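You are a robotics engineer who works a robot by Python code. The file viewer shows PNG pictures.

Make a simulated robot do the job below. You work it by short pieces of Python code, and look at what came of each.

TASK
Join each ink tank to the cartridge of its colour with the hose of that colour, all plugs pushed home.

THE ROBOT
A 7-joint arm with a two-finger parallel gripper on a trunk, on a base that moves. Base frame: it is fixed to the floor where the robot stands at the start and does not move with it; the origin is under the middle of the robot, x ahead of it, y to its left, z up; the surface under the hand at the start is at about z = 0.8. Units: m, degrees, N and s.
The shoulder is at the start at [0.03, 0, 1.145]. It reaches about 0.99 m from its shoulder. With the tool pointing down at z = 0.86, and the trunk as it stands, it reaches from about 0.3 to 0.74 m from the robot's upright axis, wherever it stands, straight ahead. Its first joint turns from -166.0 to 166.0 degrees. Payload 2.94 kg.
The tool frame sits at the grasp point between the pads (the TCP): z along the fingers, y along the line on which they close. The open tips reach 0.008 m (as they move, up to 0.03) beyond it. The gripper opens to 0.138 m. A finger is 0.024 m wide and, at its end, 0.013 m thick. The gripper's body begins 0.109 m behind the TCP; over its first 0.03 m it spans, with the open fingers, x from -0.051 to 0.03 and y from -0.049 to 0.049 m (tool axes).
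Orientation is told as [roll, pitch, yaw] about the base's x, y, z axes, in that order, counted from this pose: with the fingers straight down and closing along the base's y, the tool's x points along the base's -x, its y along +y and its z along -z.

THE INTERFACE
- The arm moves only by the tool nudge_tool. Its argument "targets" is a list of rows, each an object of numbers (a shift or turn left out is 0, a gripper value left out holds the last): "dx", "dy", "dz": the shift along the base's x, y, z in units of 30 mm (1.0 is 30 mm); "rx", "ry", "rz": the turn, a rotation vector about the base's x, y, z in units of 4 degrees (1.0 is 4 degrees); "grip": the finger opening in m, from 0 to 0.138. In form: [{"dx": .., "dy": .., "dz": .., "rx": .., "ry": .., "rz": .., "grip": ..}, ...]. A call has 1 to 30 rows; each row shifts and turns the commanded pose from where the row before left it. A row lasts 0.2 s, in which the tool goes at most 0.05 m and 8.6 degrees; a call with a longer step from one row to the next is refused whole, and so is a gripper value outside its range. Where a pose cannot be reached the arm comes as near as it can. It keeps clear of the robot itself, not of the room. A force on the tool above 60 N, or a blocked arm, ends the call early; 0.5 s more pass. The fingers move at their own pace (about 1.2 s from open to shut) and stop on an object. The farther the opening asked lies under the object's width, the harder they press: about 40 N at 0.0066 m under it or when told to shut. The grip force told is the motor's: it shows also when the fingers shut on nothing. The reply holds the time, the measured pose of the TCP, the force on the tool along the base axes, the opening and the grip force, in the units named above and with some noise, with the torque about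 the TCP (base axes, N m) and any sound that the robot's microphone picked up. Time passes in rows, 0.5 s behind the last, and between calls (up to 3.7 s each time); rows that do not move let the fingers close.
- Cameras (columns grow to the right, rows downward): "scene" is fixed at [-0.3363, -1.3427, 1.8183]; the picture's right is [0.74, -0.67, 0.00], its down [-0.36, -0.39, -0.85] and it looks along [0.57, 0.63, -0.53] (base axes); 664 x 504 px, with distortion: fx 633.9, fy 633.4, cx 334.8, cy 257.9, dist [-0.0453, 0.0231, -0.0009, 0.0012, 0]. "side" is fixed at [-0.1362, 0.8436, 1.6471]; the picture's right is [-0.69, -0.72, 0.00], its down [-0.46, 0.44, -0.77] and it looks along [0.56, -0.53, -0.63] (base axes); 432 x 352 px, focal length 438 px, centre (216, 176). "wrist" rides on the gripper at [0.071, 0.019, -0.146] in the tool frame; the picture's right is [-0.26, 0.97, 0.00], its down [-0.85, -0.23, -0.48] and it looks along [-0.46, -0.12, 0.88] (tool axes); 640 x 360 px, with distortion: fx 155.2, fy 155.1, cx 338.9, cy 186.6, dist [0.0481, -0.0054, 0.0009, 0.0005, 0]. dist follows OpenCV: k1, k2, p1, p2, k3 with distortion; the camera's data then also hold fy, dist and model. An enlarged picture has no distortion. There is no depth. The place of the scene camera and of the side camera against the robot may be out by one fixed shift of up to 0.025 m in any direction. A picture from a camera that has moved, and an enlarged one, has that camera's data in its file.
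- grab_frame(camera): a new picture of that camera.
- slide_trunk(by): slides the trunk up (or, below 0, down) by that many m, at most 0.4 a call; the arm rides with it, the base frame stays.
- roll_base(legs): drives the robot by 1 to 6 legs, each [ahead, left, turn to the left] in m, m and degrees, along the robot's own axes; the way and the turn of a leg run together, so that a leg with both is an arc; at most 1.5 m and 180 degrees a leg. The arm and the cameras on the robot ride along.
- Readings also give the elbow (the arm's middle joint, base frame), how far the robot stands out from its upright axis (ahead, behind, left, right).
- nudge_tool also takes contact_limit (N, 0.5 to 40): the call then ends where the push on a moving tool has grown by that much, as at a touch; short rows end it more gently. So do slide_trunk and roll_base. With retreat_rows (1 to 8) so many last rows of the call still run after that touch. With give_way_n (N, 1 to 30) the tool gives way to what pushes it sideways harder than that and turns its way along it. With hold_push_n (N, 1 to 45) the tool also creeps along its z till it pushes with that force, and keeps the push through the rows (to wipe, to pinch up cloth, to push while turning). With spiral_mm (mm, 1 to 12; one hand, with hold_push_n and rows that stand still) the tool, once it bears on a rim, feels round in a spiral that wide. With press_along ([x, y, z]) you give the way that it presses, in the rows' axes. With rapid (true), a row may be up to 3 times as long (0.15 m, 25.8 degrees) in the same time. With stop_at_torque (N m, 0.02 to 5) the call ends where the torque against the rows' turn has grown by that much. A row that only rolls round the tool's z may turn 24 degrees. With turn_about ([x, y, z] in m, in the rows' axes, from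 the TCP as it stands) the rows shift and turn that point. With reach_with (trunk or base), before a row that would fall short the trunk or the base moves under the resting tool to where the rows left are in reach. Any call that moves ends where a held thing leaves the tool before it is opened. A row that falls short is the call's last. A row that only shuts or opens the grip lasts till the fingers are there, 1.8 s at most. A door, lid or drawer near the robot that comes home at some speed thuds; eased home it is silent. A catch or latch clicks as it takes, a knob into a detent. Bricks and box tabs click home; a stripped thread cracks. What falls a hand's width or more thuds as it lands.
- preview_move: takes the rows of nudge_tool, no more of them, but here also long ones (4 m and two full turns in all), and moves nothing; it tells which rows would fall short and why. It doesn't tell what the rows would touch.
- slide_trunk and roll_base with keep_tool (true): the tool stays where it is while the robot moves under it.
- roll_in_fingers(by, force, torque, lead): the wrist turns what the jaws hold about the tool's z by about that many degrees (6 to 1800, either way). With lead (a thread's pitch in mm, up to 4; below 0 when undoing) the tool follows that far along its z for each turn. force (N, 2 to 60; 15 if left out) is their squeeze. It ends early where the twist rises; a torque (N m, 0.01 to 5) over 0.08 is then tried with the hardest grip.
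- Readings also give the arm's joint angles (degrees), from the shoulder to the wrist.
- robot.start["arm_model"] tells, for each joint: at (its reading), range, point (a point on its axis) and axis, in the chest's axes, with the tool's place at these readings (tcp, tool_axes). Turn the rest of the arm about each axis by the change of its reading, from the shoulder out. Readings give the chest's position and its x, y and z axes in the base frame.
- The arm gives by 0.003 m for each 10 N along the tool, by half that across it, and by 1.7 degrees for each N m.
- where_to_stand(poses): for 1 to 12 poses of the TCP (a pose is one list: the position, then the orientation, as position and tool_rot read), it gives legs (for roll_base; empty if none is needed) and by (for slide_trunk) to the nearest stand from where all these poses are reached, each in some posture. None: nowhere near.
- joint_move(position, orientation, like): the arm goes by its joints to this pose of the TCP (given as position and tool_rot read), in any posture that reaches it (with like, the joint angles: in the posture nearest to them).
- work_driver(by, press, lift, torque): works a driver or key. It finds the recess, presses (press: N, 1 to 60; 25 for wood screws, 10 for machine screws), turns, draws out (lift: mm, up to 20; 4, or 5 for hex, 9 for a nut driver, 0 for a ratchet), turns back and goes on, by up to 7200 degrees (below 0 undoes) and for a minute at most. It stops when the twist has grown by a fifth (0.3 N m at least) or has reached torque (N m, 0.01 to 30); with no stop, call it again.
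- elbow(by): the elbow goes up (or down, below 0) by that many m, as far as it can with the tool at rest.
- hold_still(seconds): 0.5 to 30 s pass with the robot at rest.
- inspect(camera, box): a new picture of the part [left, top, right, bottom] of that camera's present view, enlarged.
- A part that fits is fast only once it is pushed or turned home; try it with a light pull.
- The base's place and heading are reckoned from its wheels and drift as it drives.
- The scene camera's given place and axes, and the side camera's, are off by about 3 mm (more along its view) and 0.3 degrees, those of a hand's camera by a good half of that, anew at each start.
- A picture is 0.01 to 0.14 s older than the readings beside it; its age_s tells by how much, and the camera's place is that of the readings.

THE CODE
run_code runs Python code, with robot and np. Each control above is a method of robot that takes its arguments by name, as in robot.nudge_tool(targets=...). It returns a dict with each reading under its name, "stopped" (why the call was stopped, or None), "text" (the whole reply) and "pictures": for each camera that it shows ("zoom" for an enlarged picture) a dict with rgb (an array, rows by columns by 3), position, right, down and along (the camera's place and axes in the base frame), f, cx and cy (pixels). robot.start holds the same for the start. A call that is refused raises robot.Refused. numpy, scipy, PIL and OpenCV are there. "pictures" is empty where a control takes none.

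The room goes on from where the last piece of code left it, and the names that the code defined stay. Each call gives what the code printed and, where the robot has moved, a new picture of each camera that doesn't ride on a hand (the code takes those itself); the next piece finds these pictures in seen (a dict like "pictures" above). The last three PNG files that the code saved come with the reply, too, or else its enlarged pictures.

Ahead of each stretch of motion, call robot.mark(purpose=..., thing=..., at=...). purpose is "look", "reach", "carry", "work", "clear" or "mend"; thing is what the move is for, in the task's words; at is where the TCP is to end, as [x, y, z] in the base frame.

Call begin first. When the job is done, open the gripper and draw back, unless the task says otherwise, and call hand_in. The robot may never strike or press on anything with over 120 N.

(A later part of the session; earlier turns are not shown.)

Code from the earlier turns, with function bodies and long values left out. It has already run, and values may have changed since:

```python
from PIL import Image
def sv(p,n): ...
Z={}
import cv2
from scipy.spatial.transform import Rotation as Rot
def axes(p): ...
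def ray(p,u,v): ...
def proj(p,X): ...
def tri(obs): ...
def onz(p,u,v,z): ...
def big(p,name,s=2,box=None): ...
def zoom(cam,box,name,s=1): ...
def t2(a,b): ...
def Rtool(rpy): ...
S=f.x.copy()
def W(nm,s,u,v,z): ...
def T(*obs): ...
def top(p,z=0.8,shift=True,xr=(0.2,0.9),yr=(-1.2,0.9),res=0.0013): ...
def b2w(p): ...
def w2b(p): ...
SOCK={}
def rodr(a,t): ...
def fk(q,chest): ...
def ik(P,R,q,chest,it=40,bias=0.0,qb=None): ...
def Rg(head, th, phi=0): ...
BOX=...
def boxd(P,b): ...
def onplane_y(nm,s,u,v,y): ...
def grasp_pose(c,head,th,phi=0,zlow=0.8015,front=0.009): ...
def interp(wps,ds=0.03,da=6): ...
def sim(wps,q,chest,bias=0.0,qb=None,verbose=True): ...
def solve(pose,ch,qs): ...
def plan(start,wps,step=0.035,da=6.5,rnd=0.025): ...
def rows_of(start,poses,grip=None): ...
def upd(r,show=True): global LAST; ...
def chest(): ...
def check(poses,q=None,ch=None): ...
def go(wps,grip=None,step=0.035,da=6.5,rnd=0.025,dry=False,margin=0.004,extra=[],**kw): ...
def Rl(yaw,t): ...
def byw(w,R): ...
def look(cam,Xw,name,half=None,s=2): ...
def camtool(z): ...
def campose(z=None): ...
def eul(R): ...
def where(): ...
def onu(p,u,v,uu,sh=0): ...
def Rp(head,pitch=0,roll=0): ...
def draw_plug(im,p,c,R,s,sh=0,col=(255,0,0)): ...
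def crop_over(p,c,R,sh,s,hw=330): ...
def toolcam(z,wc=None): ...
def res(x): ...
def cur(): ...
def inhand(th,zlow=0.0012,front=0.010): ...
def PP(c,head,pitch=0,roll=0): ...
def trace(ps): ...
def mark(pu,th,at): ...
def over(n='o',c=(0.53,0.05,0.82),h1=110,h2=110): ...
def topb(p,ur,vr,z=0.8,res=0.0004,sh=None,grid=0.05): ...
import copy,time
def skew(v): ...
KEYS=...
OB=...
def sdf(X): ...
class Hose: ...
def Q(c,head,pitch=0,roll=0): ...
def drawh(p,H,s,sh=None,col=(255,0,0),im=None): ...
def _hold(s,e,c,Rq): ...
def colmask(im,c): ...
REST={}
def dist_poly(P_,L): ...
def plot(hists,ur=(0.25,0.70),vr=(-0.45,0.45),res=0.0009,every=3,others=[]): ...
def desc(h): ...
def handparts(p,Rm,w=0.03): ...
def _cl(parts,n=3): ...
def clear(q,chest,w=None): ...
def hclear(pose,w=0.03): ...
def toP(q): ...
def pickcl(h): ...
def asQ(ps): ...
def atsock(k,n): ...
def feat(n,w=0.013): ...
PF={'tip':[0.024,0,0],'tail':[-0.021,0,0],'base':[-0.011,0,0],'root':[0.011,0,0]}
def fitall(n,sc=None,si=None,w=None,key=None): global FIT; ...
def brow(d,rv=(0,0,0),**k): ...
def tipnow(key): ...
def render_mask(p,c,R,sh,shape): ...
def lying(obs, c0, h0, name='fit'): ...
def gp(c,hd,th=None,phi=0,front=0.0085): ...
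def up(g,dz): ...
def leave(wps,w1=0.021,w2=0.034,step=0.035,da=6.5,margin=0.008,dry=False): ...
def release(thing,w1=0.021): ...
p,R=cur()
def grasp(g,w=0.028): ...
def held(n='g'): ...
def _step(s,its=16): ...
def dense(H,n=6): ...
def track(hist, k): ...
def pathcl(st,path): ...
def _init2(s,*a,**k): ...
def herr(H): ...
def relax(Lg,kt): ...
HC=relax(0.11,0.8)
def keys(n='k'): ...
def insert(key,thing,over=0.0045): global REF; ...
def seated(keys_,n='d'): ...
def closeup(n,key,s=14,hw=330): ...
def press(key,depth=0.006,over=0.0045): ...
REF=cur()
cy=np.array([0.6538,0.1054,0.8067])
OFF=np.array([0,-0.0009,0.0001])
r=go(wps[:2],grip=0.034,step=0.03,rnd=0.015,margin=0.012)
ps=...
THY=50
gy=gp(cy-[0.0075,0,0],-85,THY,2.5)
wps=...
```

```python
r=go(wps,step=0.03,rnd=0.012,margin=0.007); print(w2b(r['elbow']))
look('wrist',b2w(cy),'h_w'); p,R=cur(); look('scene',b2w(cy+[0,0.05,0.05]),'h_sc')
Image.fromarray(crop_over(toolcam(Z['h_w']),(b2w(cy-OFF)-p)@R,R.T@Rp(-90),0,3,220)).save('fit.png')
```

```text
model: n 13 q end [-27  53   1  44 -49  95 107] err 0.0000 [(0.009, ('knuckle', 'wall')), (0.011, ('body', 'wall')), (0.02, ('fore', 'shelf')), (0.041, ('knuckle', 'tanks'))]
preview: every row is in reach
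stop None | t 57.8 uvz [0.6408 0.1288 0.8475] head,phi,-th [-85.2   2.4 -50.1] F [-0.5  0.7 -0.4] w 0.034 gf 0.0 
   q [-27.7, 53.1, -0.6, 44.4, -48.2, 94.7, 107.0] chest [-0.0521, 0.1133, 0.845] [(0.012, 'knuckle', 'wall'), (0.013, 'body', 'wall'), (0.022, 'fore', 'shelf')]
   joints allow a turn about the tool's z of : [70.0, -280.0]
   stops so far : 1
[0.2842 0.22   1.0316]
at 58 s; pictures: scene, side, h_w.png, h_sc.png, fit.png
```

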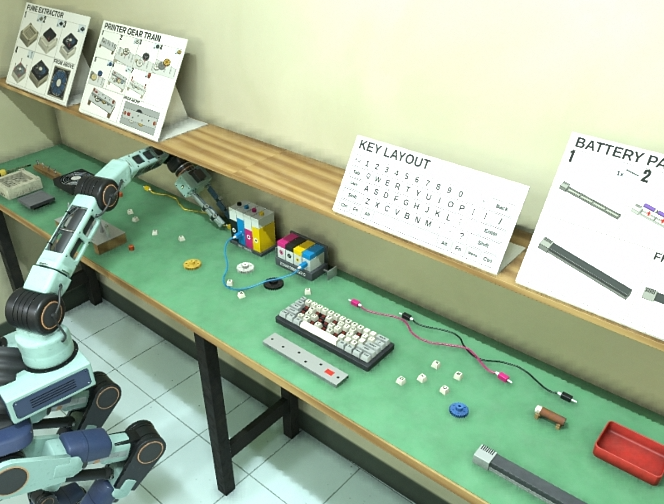

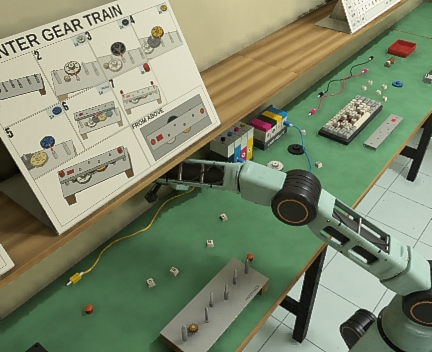

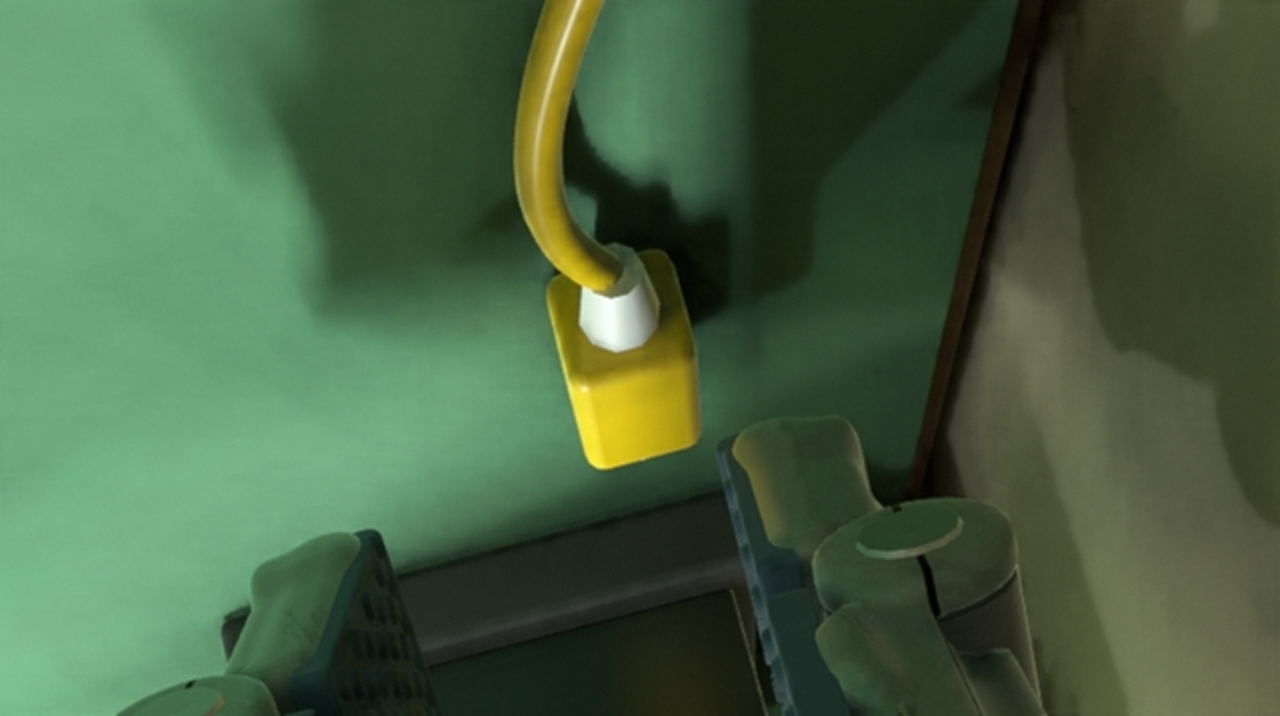

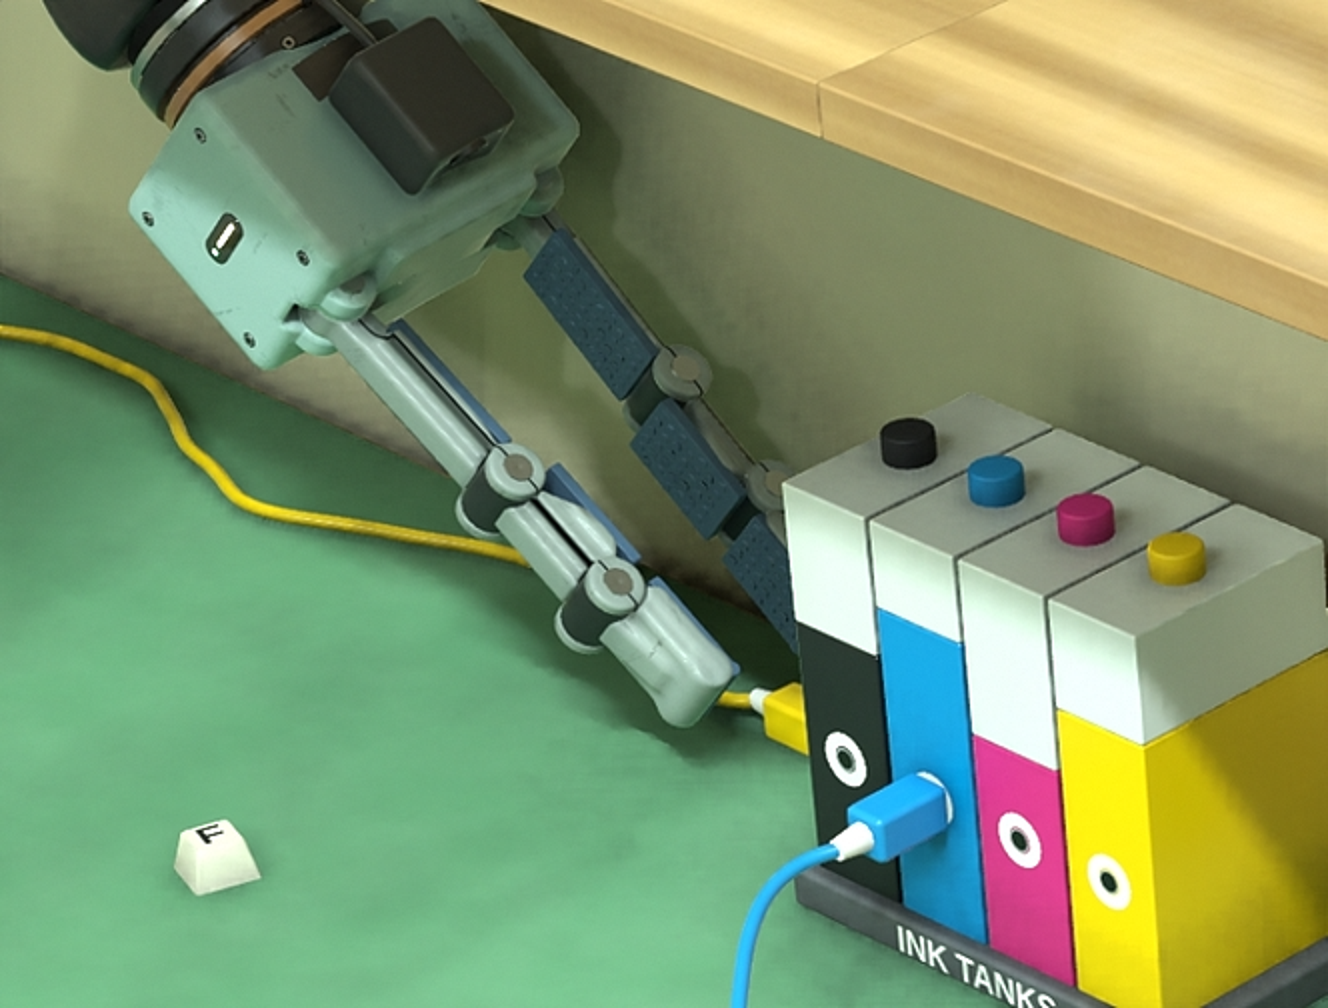

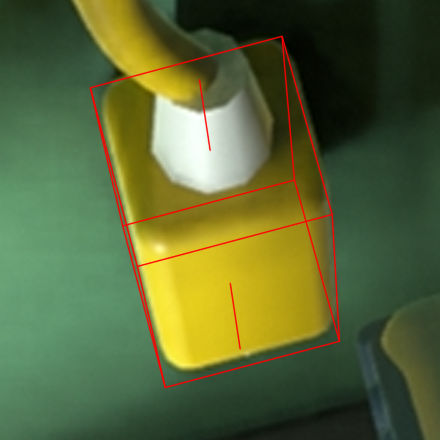

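```python
gy=up(gp(cy-[0.004,0,0],-85,THY,2.5),0.0002); HOLD=inhand(THY,0.0013,0.0085)
grasp(gy,0.029); held()
```

```text
model: n 4 q end [-27  55  -1  44 -48  93 108] err 0.0000 [(0.006, ('knuckle', 'wall')), (0.008, ('body', 'wall')), (0.023, ('cam', 'wall')), (0.024, ('fore', 'shelf'))]
preview: every row is in reach
stop None | t 59.0 uvz [0.6492 0.128  0.8299] head,phi,-th [-85.2   2.4 -50.2] F [-0.3  0.   0.4] w 0.0286 gf 0.1 
   q [-27.5, 55.4, -0.8, 43.0, -48.1, 93.8, 107.5] chest [-0.0521, 0.1133, 0.845] [(0.006, 'body', 'wall'), (0.007, 'knuckle', 'wall'), (0.02, 'cam', 'wall')]
   joints allow a turn about the tool's z of : [70.0, -280.0]
   stops so far : 1
stop None | t 59.8 uvz [0.6493 0.1282 0.8302] head,phi,-th [-84.6   2.5 -50.2] F [-0.2  0.3  0.3] w 0.0132 gf 40.0 
   q [-27.6, 54.8, -0.8, 44.1, -48.2, 93.1, 107.6] chest [-0.0521, 0.1133, 0.845] [(0.006, 'body', 'wall'), (0.015, 'knuckle', 'wall'), (0.022, 'cam', 'wall')]
   mean force : [-0.13, -0.22, 0.21]
   joints allow a turn about the tool's z of : [70.0, -280.0]
   stops so far : 1
at 60 s; pictures: scene, side, fit.png
```

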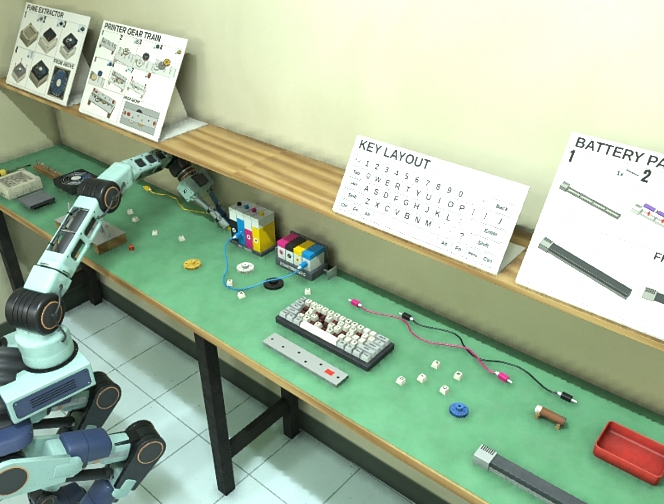

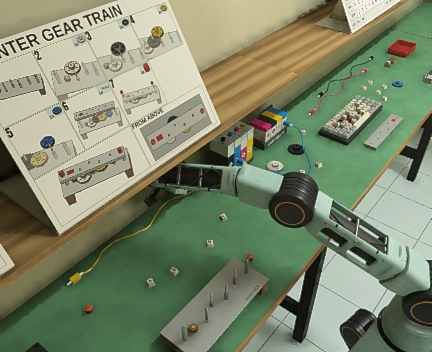

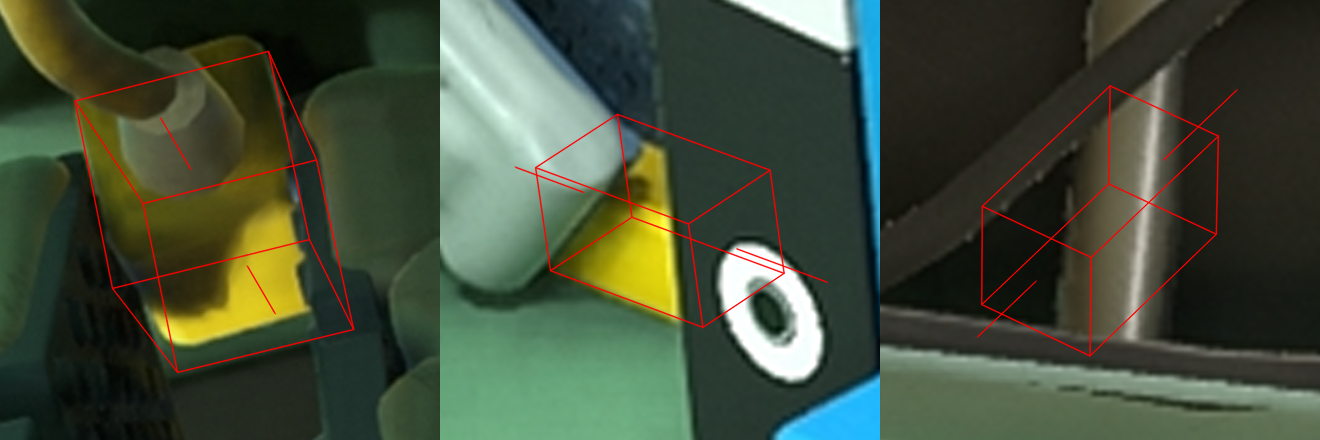

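```python
HOLD=inhand(THY,0.0024,0.0085)
def line(h): return h.geo(h.x0,h.R)[3]
LC=line(HC); print(track([LC],'A'),track([LC],'M'))
OB0=list(OB)
def plugbox(k): v=SOCK[k][1]; return ([0.57,v-0.0065,0.843],[0.6,v+0.0065,0.856])
OB[:]=OB0+[plugbox('Tc'),plugbox('Cc')]
BOX['Tc']=plugbox('Tc'); BOX['Cc']=plugbox('Cc')
def mk(c,hA,hB,oth,Lg=0.107,mp=0.09):
    h=Hose(REST[c],hA,hB,Lg=Lg,mp=mp); h.step(30); h.others=oth; return h
HY=mk('y',-90,90,[LC]); qn=asQ([cur()])[0]; HY.run('A',[qn])
def handhose(path,st,lines,w=0.013):
    m=9
    for q in interp([st]+path,0.01,5):
        p,R=toP(q[:2]); parts=handparts(p,R,w); parts['tips']=(p+np.array([[x,y,0.024] for x in(-0.006,0.006) for y in (-w/2-0.007,w/2+0.007)]+[list(HOLD[0])])@R.T,0.008)
        for X,r in parts.values():
            for L in lines: m=min(m,np.linalg.norm(w2b(X)[:,None]-dense(L[1:-1],2)[None],axis=2).min()-r-0.002)
    return round(m,3)
finy=[Q([0.566,-0.2392,0.8486],0),Q([0.5862,-0.24,0.849],0)]
s1=[Q([0.645,0.104,0.818],-84,2,5),Q([0.60,0.09,0.84],-84,6,18)]
cands=[s1+[Q([0.548,0.05,0.885],-88,4,32),Q([0.52,-0.10,0.895],-88,4,28),Q([0.485,-0.225,0.905],-62,0,6),Q([0.53,-0.24,0.875],-15)]+finy,
s1+[Q([0.548,0.05,0.885],-88,4,32),Q([0.49,-0.10,0.91],-82,0,20),Q([0.45,-0.21,0.93],-58,0,4),Q([0.52,-0.24,0.89],-15)]+finy,
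s1+[Q([0.548,0.05,0.885],-88,4,32),Q([0.47,-0.08,0.92],-75,0,15),Q([0.42,-0.19,0.95],-58,0,4),Q([0.52,-0.24,0.90],-20)]+finy]
ims=[]
for p_ in cands:
    h=copy.deepcopy(HY); hist,m=h.run('A',p_); print(m,desc(h),pickcl(h),pathcl(qn,p_[:-1]),handhose(p_,qn,[LC])); ims.append(plot([hist],ur=(0.36,0.70),others=[LC]))
Image.fromarray(np.vstack(ims)).save('a.png')
```

```text
[(-13, 2)] [(26, 6)]
{'F': 0.03, 'A': 0.02} (array([0.546, 0.139, 0.806]), array([64., -5., -6.])) [(0.041, 'body', 'tanks'), (0.045, 'body', 'Tc')] (0.013, 'body', 'wall') 0.01
{'F': 0.009, 'A': 0.011} (array([0.521, 0.139, 0.806]), array([66., -5., -6.])) [(0.059, 'wrist', 'shelf'), (0.062, 'body', 'Tc')] (0.013, 'body', 'wall') 0.01
{'F': -0.009, 'A': 0.01} (array([0.5  , 0.14 , 0.806]), array([71., -5., -6.])) [(0.061, 'wrist', 'shelf'), (0.066, 'cam', 'bench')] (0.013, 'body', 'wall') 0.01
at 60 s; pictures: a.png
```

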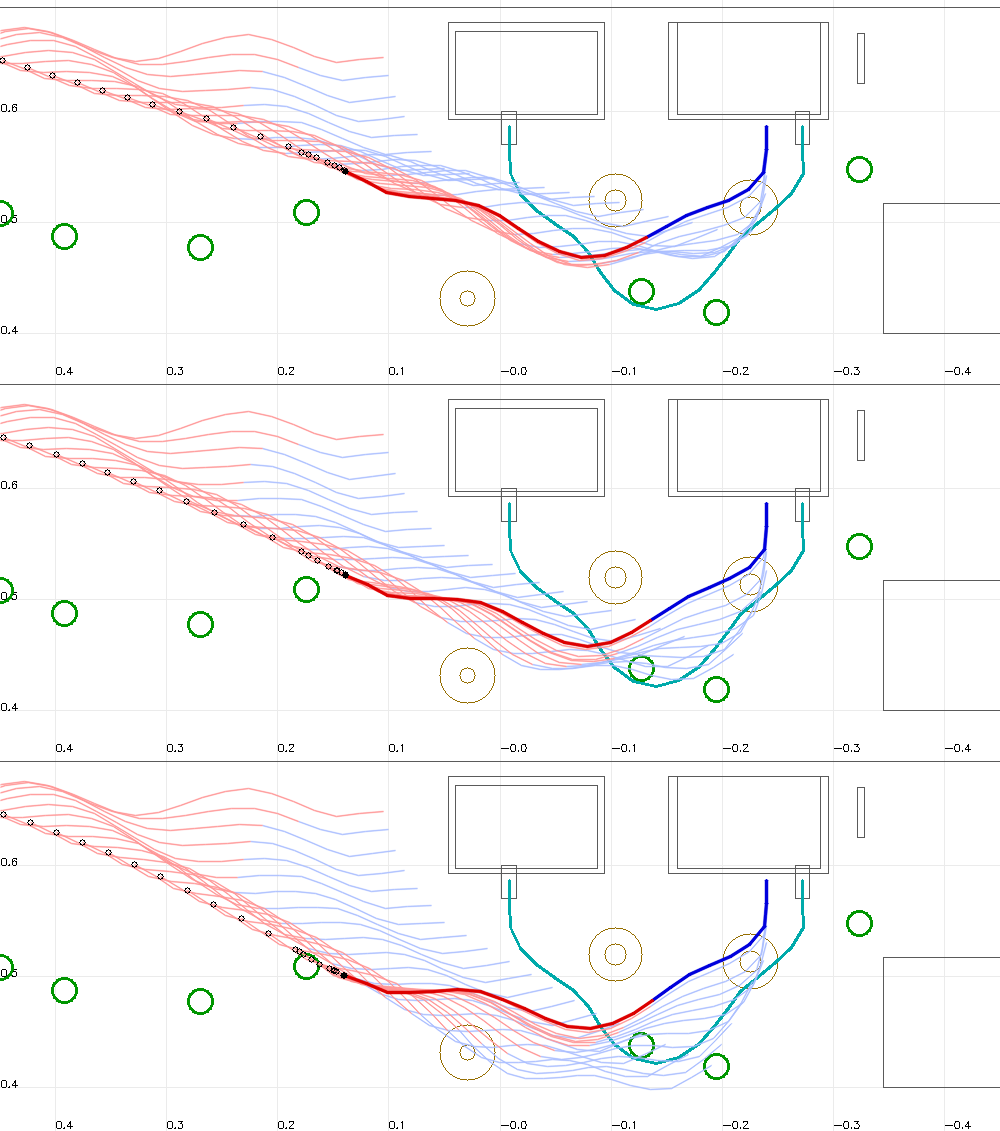

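```python
p_=s1+[Q([0.548,0.05,0.885],-88,4,32),Q([0.523,-0.10,0.897],-88,5,32),Q([0.495,-0.225,0.908],-62,0,6),Q([0.535,-0.24,0.88],-12),finy[0]]
ps=go([toP(q) for q in p_],dry=True,step=0.032,da=7.5,rnd=0.01); trace(ps)
h=copy.deepcopy(HY); hist,m=h.run('A',asQ(ps)); print(m,desc(h),handhose(asQ(ps),qn,[LC]))
```

```text
model: n 25 q end [ 40  21   3  94  56  40 -83] err 0.0000 [(0.019, ('body', 'wall')), (0.023, ('fore', 'shelf')), (0.023, ('knuckle', 'wall')), (0.028, ('knuckle', 'Cc'))]
preview: every row is in reach
[0.645 0.104 0.815] wr [0.604 0.338 1.007] [-29  51  -2  51 -50  90 112] [(0.019, 'body', 'wall'), (0.023, 'knuckle', 'wall')]
[0.627 0.098 0.827] wr [0.566 0.336 1.008] [-31  43  -3  65 -52  84 121] [(0.023, 'fore', 'shelf'), (0.038, 'fore', 'card1')]
[0.603 0.09  0.839] wr [0.52  0.331 1.007] [-33  35  -5  79 -56  78 132] [(0.033, 'fore', 'shelf'), (0.047, 'fore', 'card1')]
[0.583 0.077 0.855] wr [0.486 0.317 1.016] [-35  29  -6  88 -59  75 139] [(0.037, 'fore', 'shelf'), (0.046, 'wrist', 'shelf')]
[0.563 0.061 0.872] wr [0.456 0.301 1.029] [-35  23  -7  95 -61  73 146] [(0.04, 'fore', 'shelf'), (0.04, 'wrist', 'shelf')]
[0.547 0.042 0.885] wr [0.434 0.28  1.038] [-35  19  -8 100 -63  71 150] [(0.044, 'fore', 'shelf'), (0.044, 'wrist', 'shelf')]
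[0.542 0.012 0.888] wr [0.427 0.251 1.04 ] [-33  16 -10 103 -65  68 150] [(0.042, 'knuckle', 'tanks'), (0.047, 'fore', 'shelf')]
[ 0.537 -0.019  0.89 ] wr [0.422 0.221 1.041] [-31  14 -11 106 -66  65 149] [(0.047, 'knuckle', 'tanks'), (0.049, 'fore', 'shelf')]
[ 0.531 -0.049  0.893] wr [0.417 0.191 1.043] [-29  13 -13 108 -68  62 148] [(0.052, 'fore', 'shelf'), (0.052, 'knuckle', 'tanks')]
[ 0.526 -0.08   0.895] wr [0.412 0.161 1.044] [-27  11 -14 110 -70  59 147] [(0.055, 'fore', 'shelf'), (0.055, 'wrist', 'shelf')]
[ 0.521 -0.108  0.898] wr [0.405 0.129 1.05 ] [-24   9 -16 111 -71  55 143] [(0.055, 'body', 'shelf'), (0.058, 'fore', 'shelf')]
[ 0.516 -0.134  0.9  ] wr [0.394 0.095 1.061] [-21   7 -17 112 -70  49 132] [(0.051, 'body', 'shelf'), (0.062, 'fore', 'shelf')]
[ 0.51  -0.159  0.902] wr [0.385 0.061 1.073] [-18   6 -19 112 -67  44 119] [(0.047, 'body', 'shelf'), (0.066, 'fore', 'shelf')]
[ 0.505 -0.184  0.904] wr [0.377 0.026 1.086] [-14   5 -20 110 -61  39 104] [(0.044, 'body', 'shelf'), (0.066, 'neck', 'shelf')]
[ 0.499 -0.209  0.907] wr [ 0.371 -0.009  1.098] [-10   5 -22 108 -54  36  87] [(0.042, 'body', 'shelf'), (0.063, 'body', 'bracket')]
[ 0.498 -0.226  0.906] wr [ 0.362 -0.037  1.104] [ -7   5 -23 107 -46  31  72] [(0.044, 'body', 'shelf'), (0.065, 'body', 'bracket')]
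[ 0.504 -0.229  0.903] wr [ 0.348 -0.056  1.1  ] [ -4   4 -23 109 -40  24  58] [(0.052, 'body', 'shelf'), (0.073, 'body', 'bracket')]
[ 0.51  -0.231  0.899] wr [ 0.335 -0.076  1.095] [  1   4 -21 110 -26  18  38] [(0.059, 'body', 'shelf'), (0.079, 'body', 'bracket')]
[ 0.516 -0.233  0.895] wr [ 0.325 -0.099  1.091] [ 10   4 -16 110  -1  15   7] [(0.066, 'body', 'shelf'), (0.085, 'body', 'bracket')]
[ 0.522 -0.235  0.891] wr [ 0.317 -0.124  1.087] [ 21   6  -8 109  25  17 -26] [(0.071, 'body', 'shelf'), (0.081, 'knuckle', 'cart')]
[ 0.527 -0.237  0.886] wr [ 0.312 -0.15   1.084] [ 29   8  -3 107  41  22 -49] [(0.076, 'body', 'shelf'), (0.077, 'knuckle', 'cart')]
[ 0.532 -0.239  0.882] wr [ 0.309 -0.177  1.081] [ 34  10  -1 104  49  28 -63] [(0.073, 'knuckle', 'cart'), (0.079, 'knuckle', 'Cc')]
[ 0.544 -0.24   0.871] wr [ 0.315 -0.205  1.071] [ 38  14   1 100  54  34 -74] [(0.061, 'knuckle', 'Cc'), (0.062, 'knuckle', 'cart')]
[ 0.559 -0.239  0.856] wr [ 0.328 -0.228  1.056] [ 40  19   2  97  56  38 -80] [(0.039, 'knuckle', 'Cc'), (0.046, 'knuckle', 'cart')]
[ 0.566 -0.239  0.849] wr [ 0.335 -0.239  1.048] [ 40  21   3  94  56  40 -83] [(0.028, 'knuckle', 'Cc'), (0.04, 'knuckle', 'cart')]
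{'F': 0.033, 'A': 0.022} (array([0.551, 0.142, 0.806]), array([63., -5., -6.])) 0.011
at 60 s; pictures: scene, side
```

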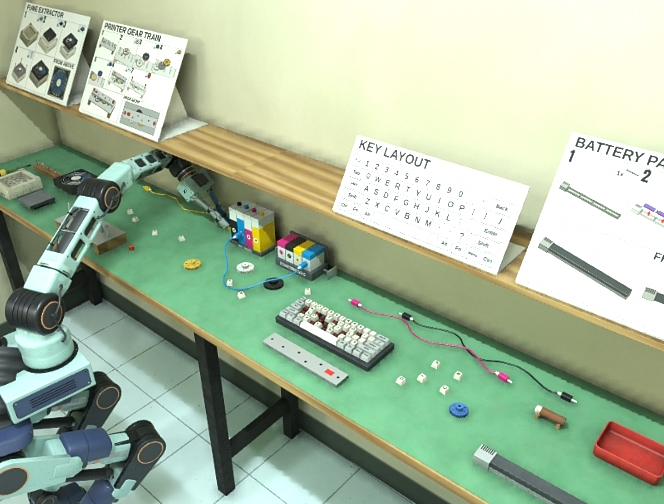

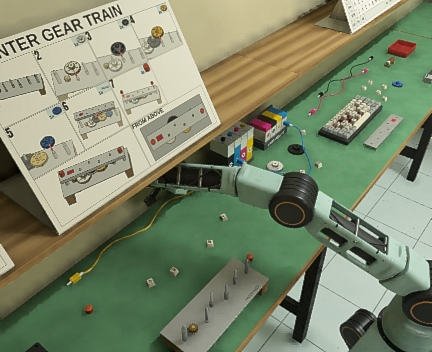

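```python
mark('carry','yellow hose plug to the yellow cartridge',toP(finy[0])[0])
r=go([toP(q) for q in p_],step=0.029,da=6.8,rnd=0.01,margin=0.012); HY=h
atsock('Cy','i1')
```

```text
model: n 27 q end [ 40  21   3  94  56  40 -83] err 0.0000 [(0.018, ('body', 'wall')), (0.022, ('knuckle', 'wall')), (0.023, ('fore', 'shelf')), (0.028, ('knuckle', 'Cc'))]
preview: every row is in reach
stop None | t 65.7 uvz [ 0.5445 -0.2393  0.8732] head,phi,-th [ -0.4  -0.1 -49.8] F [-0.3  0.6  0.4] w 0.0132 gf 40.2 
   q [43.2, 21.2, 6.7, 94.4, 53.9, 38.8, -81.2] chest [-0.052, 0.1137, 0.8445] [(0.026, 'knuckle', 'Cc'), (0.038, 'knuckle', 'cart'), (0.085, 'knuckle', 'keyb')]
   joints allow a turn about the tool's z of : [260.0, -170.0]
   stops so far : 1
at 66 s; pictures: scene, side, i1_sc.png, i1_si.png, i1_w.png
```

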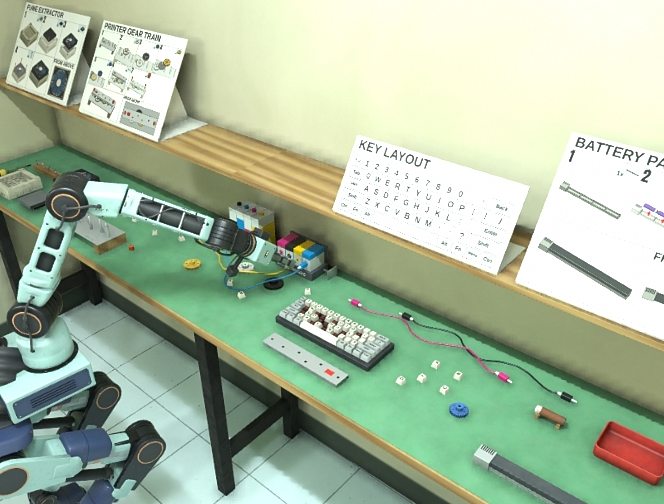

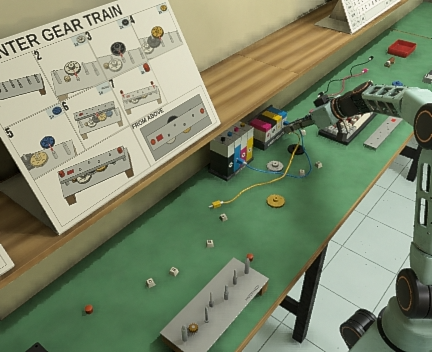

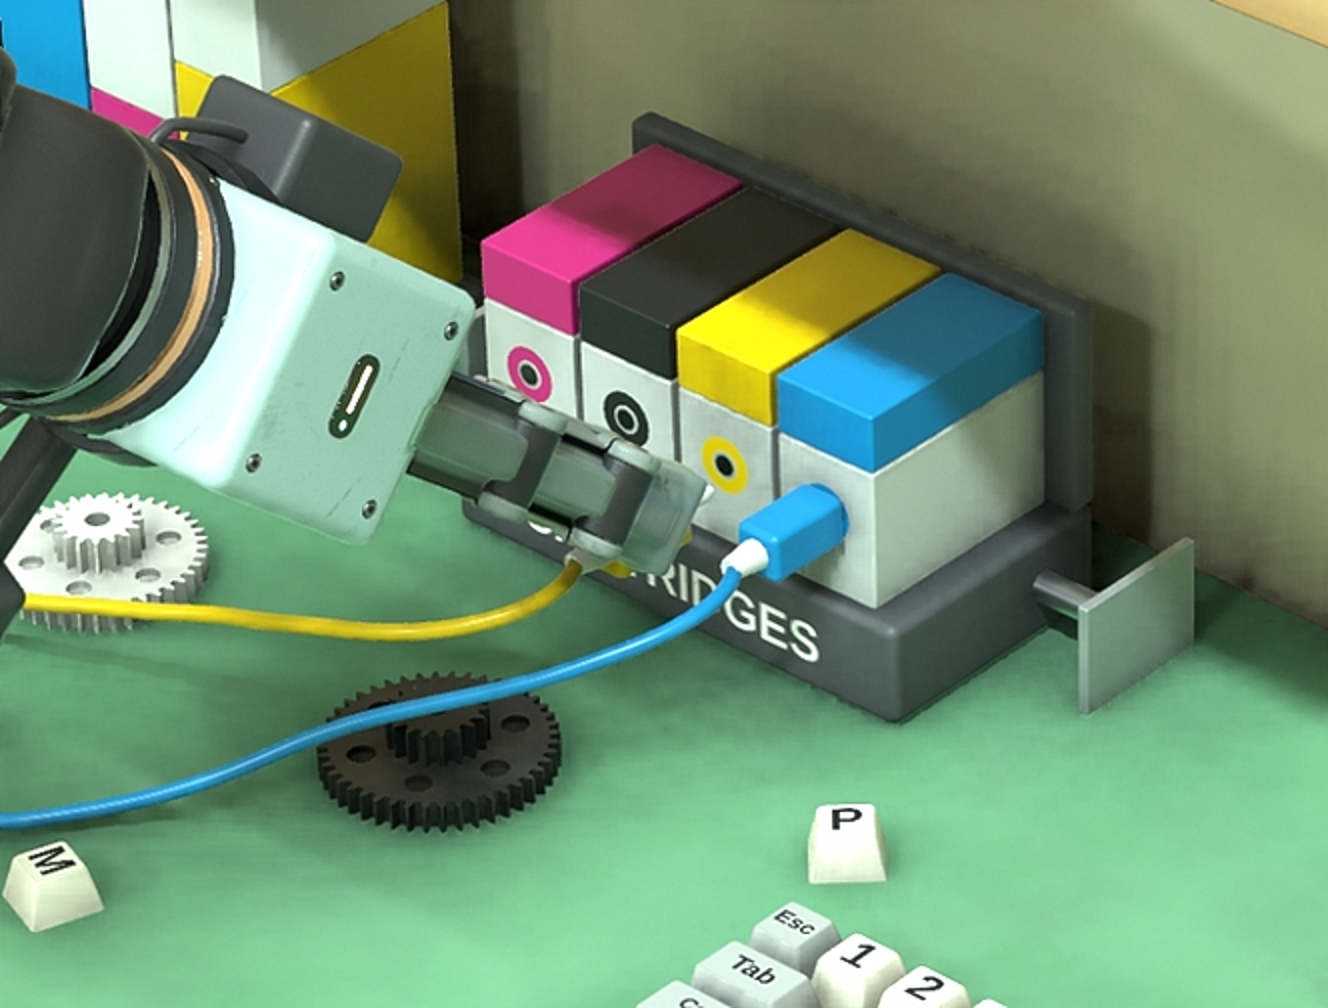

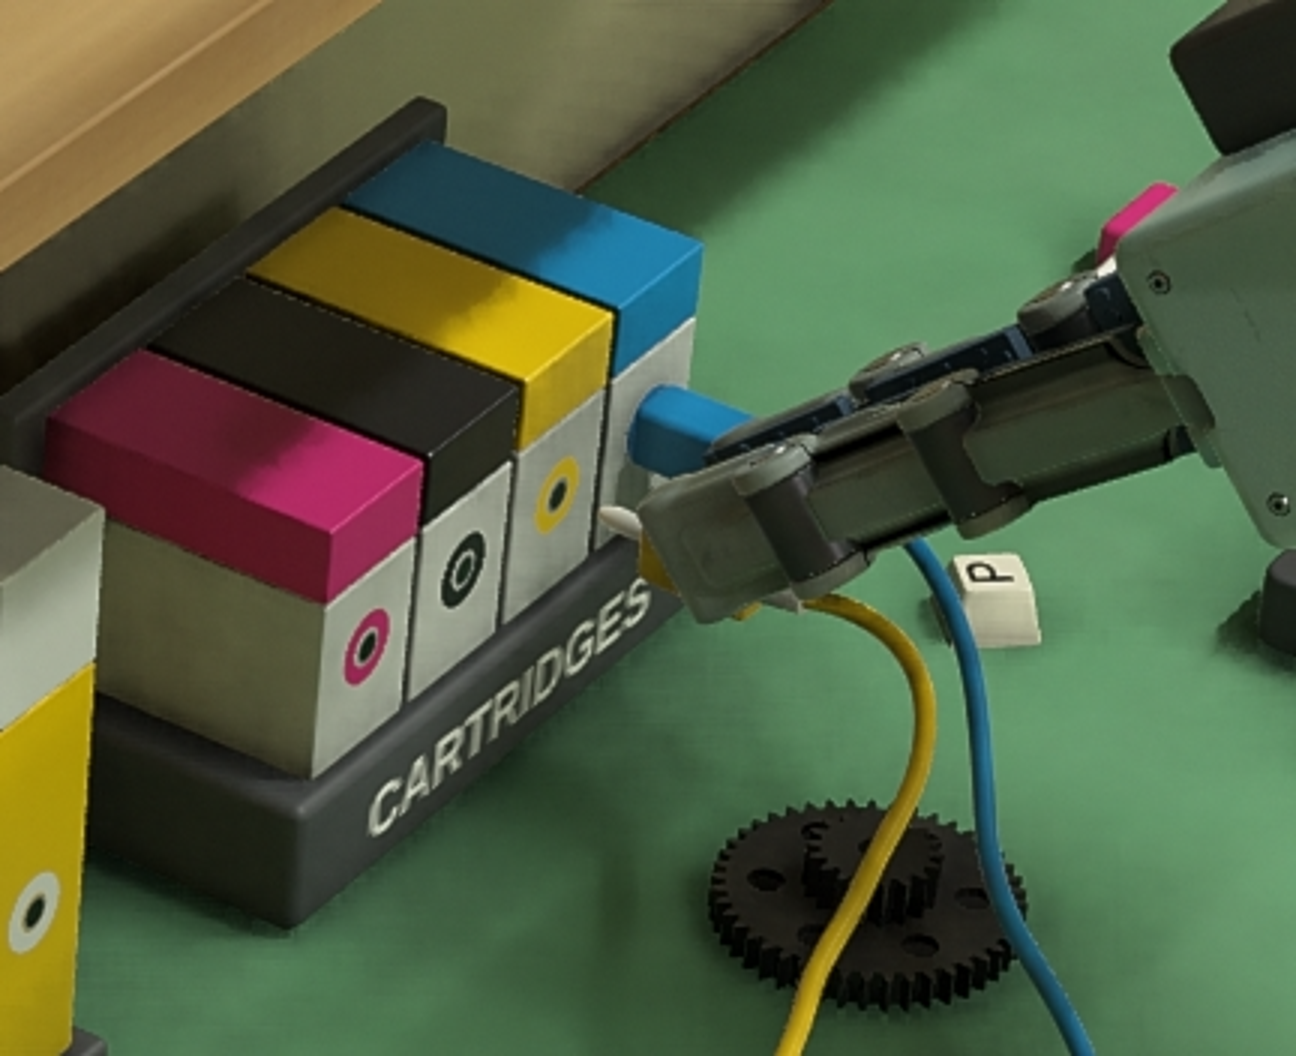

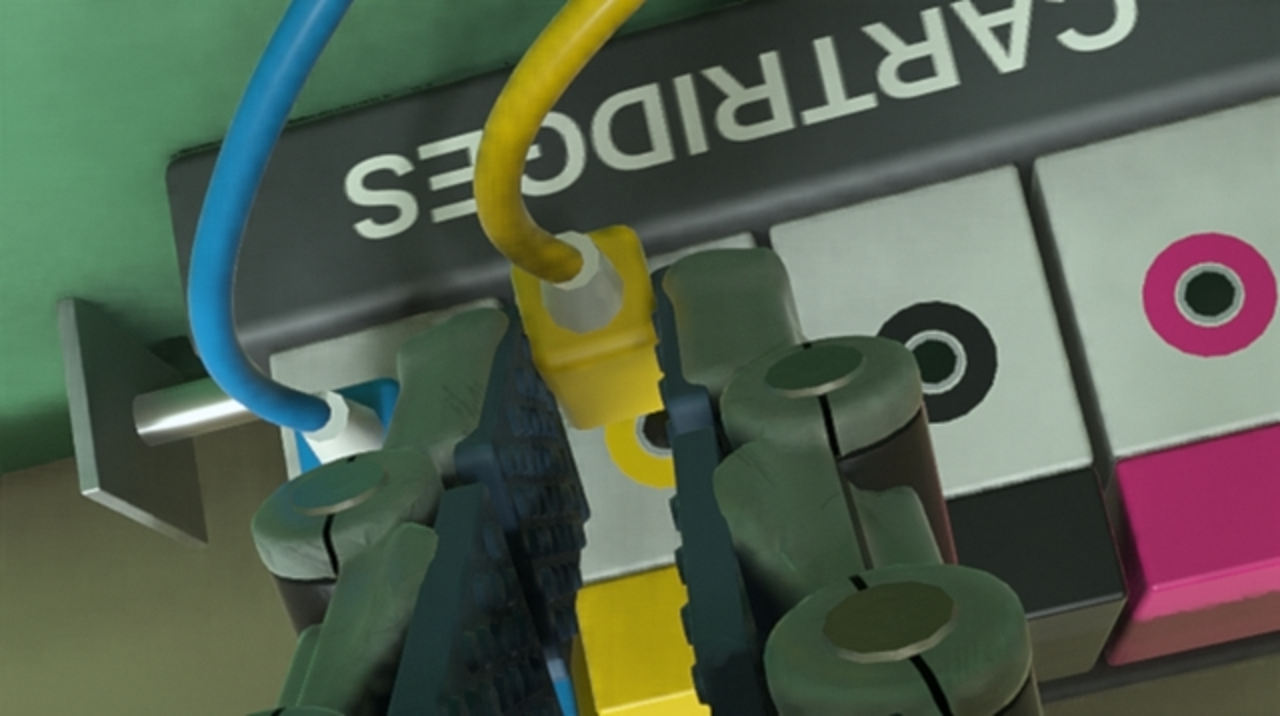

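```python
def closeup(n,key,s=14,hw=330):
    o=[]; pf,Rf,hc,hR=FIT; tip=w2b(pf+Rf@(hc+hR@PF['tip'])); ax=w2b(Rf@hR[:,0]); mid=(tip+SOCK[key])/2
    for c in ('sc','si'):
        z=Z[n+'_'+c]; u,v=proj(z,b2w(mid)+S); M=np.array([[s,0,hw-(u-0.5)*s],[0,s,hw-(v-0.5)*s]]); im=cv2.warpAffine(z['rgb'],M,(2*hw,2*hw),flags=cv2.INTER_CUBIC)
        f=lambda X:np.int32((proj(z,b2w(X)+S)-[u,v])*s+hw); t=np.linspace(0,2*np.pi,30); ring=np.c_[0*t,np.cos(t),np.sin(t)]
        cv2.polylines(im,[f(SOCK[key]+0.0075*ring)],True,(255,0,0),1)
        cv2.polylines(im,[cv2.convexHull(f(np.vstack([tip+0.0013*ring,tip-0.003*ax+0.0023*ring,tip-0.013*ax+0.0023*ring])))],True,(255,0,0),1); o.append(im)
    Image.fromarray(np.hstack(o)).save('close.png')
fitall('i1',sc={'Ru1':(336,280),'Ru2':(451,329),'Rd1':(253,463),'Rd2':(369,509),'tail':(572,561),'tip':(709,490)},si={'Lu2':(1159,283),'Ld2':(1278,503),'tip':(603,513),'tail':(801,602)},w={'Ck':(933,361),'Cm':(1209,294),'tail':(571,260),'topfront':(630,419),'botrear':(610,227)},key='Cy'); closeup('i1','Cy')
```

```text
offset [-0.0002 -0.0017 -0.0005] [-0.   -0.05  0.06] inhand [-0.0014 -0.0001 -0.0006] [-0.3  0.3 -2. ] 
res [-0.1  0.3 -0.4  0.7 -0.2 -0.1  0.  -0.3 -0.7  2.  -1.4 -0.9 -0.2 -1.1 -0.1 -0.1 -2.3 -0.9  1.7 -1.1  0.3  0.5  1.2  0.3 -0.9 -0.3  2.3 -2. ] 
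tip [ 0.589  -0.2424  0.8472] head,pitch,roll [-2.36 -0.47 -0.41]
socket - tip (mm) [8.31 2.28 1.87]
at 66 s; pictures: fit.png, close.png
```

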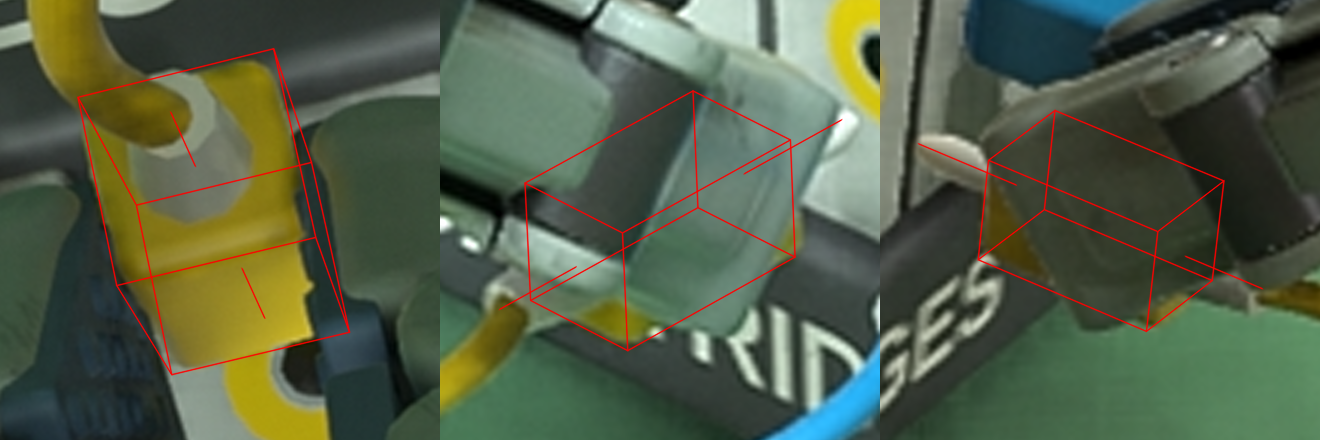

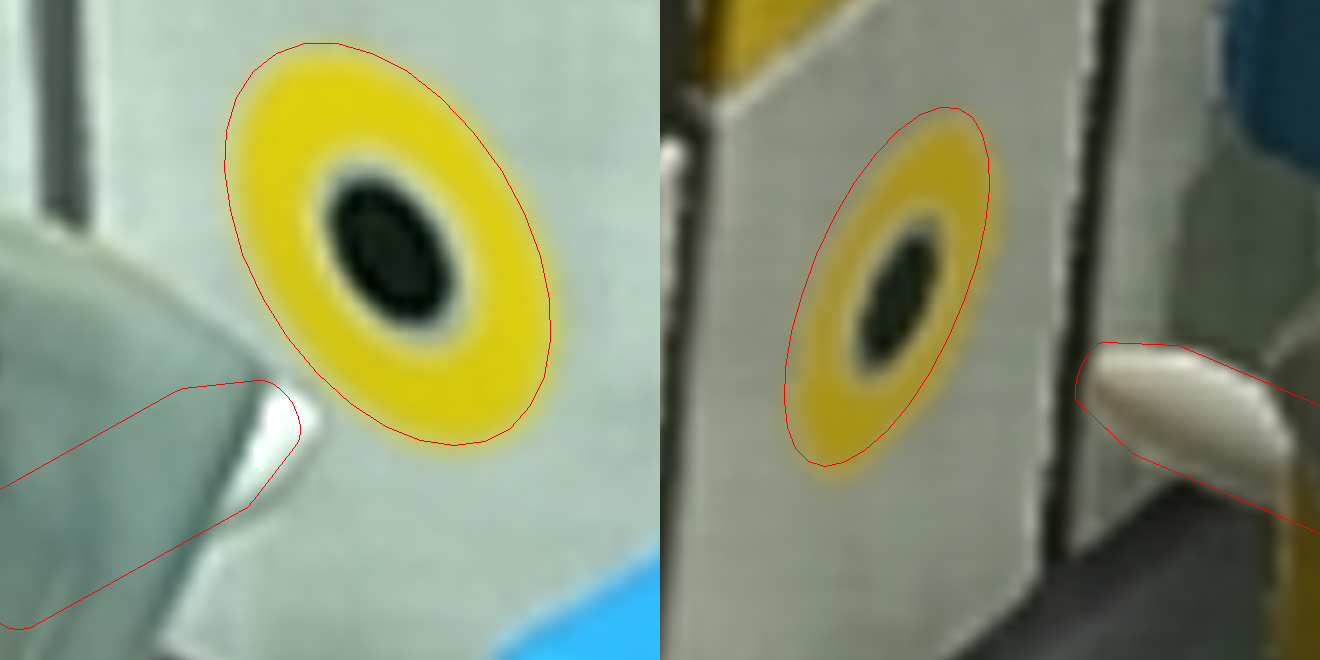

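```python
def refine(n,key,dsc,dsi,dhead=0,dpitch=0):
    # residual of the pin against the ring in the 14x close-ups
    global FIT
    J=np.vstack([np.array([(proj(Z[n+'_'+c],b2w(SOCK[key]+e*0.001)+S)-proj(Z[n+'_'+c],b2w(SOCK[key])+S))*14 for e in np.eye(3)]).T for c in('sc','si')])
    y=np.array(list(dsc)+list(dsi),float); d=np.linalg.lstsq(J,y,rcond=None)[0]*0.001; print('tip refined by (mm)',(d*1000).round(2))
    pf,Rf,hc,hR=FIT; t=hc+hR@PF['tip']+b2w(d)@Rf; hR=hR@Rot.from_euler('ZY',[dhead,-dpitch],degrees=True).as_matrix(); FIT=(pf,Rf,t-hR@PF['tip'],hR)
def press(key,depth=0.006,over=0.0042):
    r=upd(robot.nudge_tool(targets=[brow([(0.013-depth+over)/5,0,-0.00008])]*5+[brow([0,0,0])]*2,contact_limit=32)); tipnow(key)
    if r['stopped'] or 'snap' not in str(r.get('heard')): return False
    F=w2b(r['mean force']); back=np.clip((3-F[0])/2150,0.001,0.009)
    r=upd(robot.nudge_tool(targets=[brow([-back/2,0,0.0])]*2+[brow([0,0,0])]*2)); tipnow(key)
    return True
def insert(key,thing):
    global REF
    REF=cur(); pf,Rf,hc,hR=FIT; t=w2b(Rf@(hc+hR@PF['tip'])); d=SOCK[key]-w2b(pf)-t
    ax=w2b(Rf@hR[:,0]); rv=np.cross(ax,[1,0,0]); rv=rv*(np.abs(rv)>np.radians(0.7)); print('d',(d*1000).round(2),'turn',np.degrees(rv).round(2)); comp=t-Rot.from_rotvec(rv).apply(t)
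    mark('work',thing,REF[0]+b2w(d+comp+[0.013,0,0]))
    a=max(d[0]-0.003,0)
    rows=[brow(np.array([a*0.4,d[1]*0.7,d[2]*0.7])+comp*0.7,np.degrees(rv)*0.7),brow(np.array([a*0.6,d[1]*0.3,d[2]*0.3])+comp*0.3,np.degrees(rv)*0.3)]+[brow([(d[0]-a+0.006)/3,0,-0.00005])]*3
    r=upd(robot.nudge_tool(targets=rows,contact_limit=11)); tipnow(key)
    if r['stopped'] or w2b(r['force'])[0]<-8: return False
    return press(key)
refine('i1','Cy',(13,-7),(4,-13),dhead=-0.5,dpitch=0.4)
print(insert('Cy','yellow hose plug into the yellow cartridge'))
look('wrist',b2w(SOCK['Cy']),'i2_w'); look('side',b2w([0.55,0.14,0.81]),'p_si',s=3); look('scene',b2w([0.55,0.14,0.81]),'p_sc');
```

```text
tip refined by (mm) [ 0.16 -0.45  0.36]
d [8.15 2.73 1.51] turn [ 0.   -0.    2.86]
stop None | t 67.2 uvz [ 0.557  -0.241   0.8756] head,phi,-th [  2.7  -0.1 -49.4] F [-2.4  0.7  0. ] w 0.0132 gf 40.1 
   q [42.6, 23.8, 6.6, 89.9, 51.9, 41.8, -80.6] chest [-0.0521, 0.1136, 0.8444] [(0.017, 'knuckle', 'Cc'), (0.024, 'knuckle', 'cart'), (0.085, 'body', 'shelf')]
   joints allow a turn about the tool's z of : [260.0, -170.0]
   stops so far : 1
tip - socket (mm) [ 4.9 -1.1  0.3] torque [0.05 0.04 0.03]
stop None | t 68.7 uvz [ 0.5654 -0.2415  0.8757] head,phi,-th [  2.9   0.1 -49.3] F [-10.7   3.4   0.8] w 0.0132 gf 39.6 
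   q [41.9, 25.0, 6.4, 88.2, 51.0, 42.2, -79.2] chest [-0.0519, 0.1141, 0.8446] [(0.011, 'knuckle', 'Cc'), (0.016, 'knuckle', 'cart'), (0.084, 'body', 'shelf')]
   mean force : [-12.29, 2.93, 1.57]
   joints allow a turn about the tool's z of : [260.0, -170.0]
   heard : snap
   stops so far : 1
tip - socket (mm) [12.8 -1.2 -0.5] torque [0.06 0.16 0.14]
stop None | t 69.6 uvz [ 0.5651 -0.2413  0.8753] head,phi,-th [  2.5  -0.1 -49.8] F [ 2.3  1.2 -0.2] w 0.0132 gf 40.0 
   q [42.4, 24.5, 6.8, 89.2, 52.1, 41.4, -80.5] chest [-0.0518, 0.1137, 0.8454] [(0.013, 'knuckle', 'Cc'), (0.018, 'knuckle', 'cart'), (0.084, 'body', 'shelf')]
   mean force : [0.72, 1.0, 0.24]
   joints allow a turn about the tool's z of : [260.0, -170.0]
   stops so far : 1
tip - socket (mm) [12.  -1.5  0.4] torque [ 0.02 -0.01 -0.01]
True
at 70 s; pictures: scene, side, i2_w.png, p_si.png, p_sc.png
```

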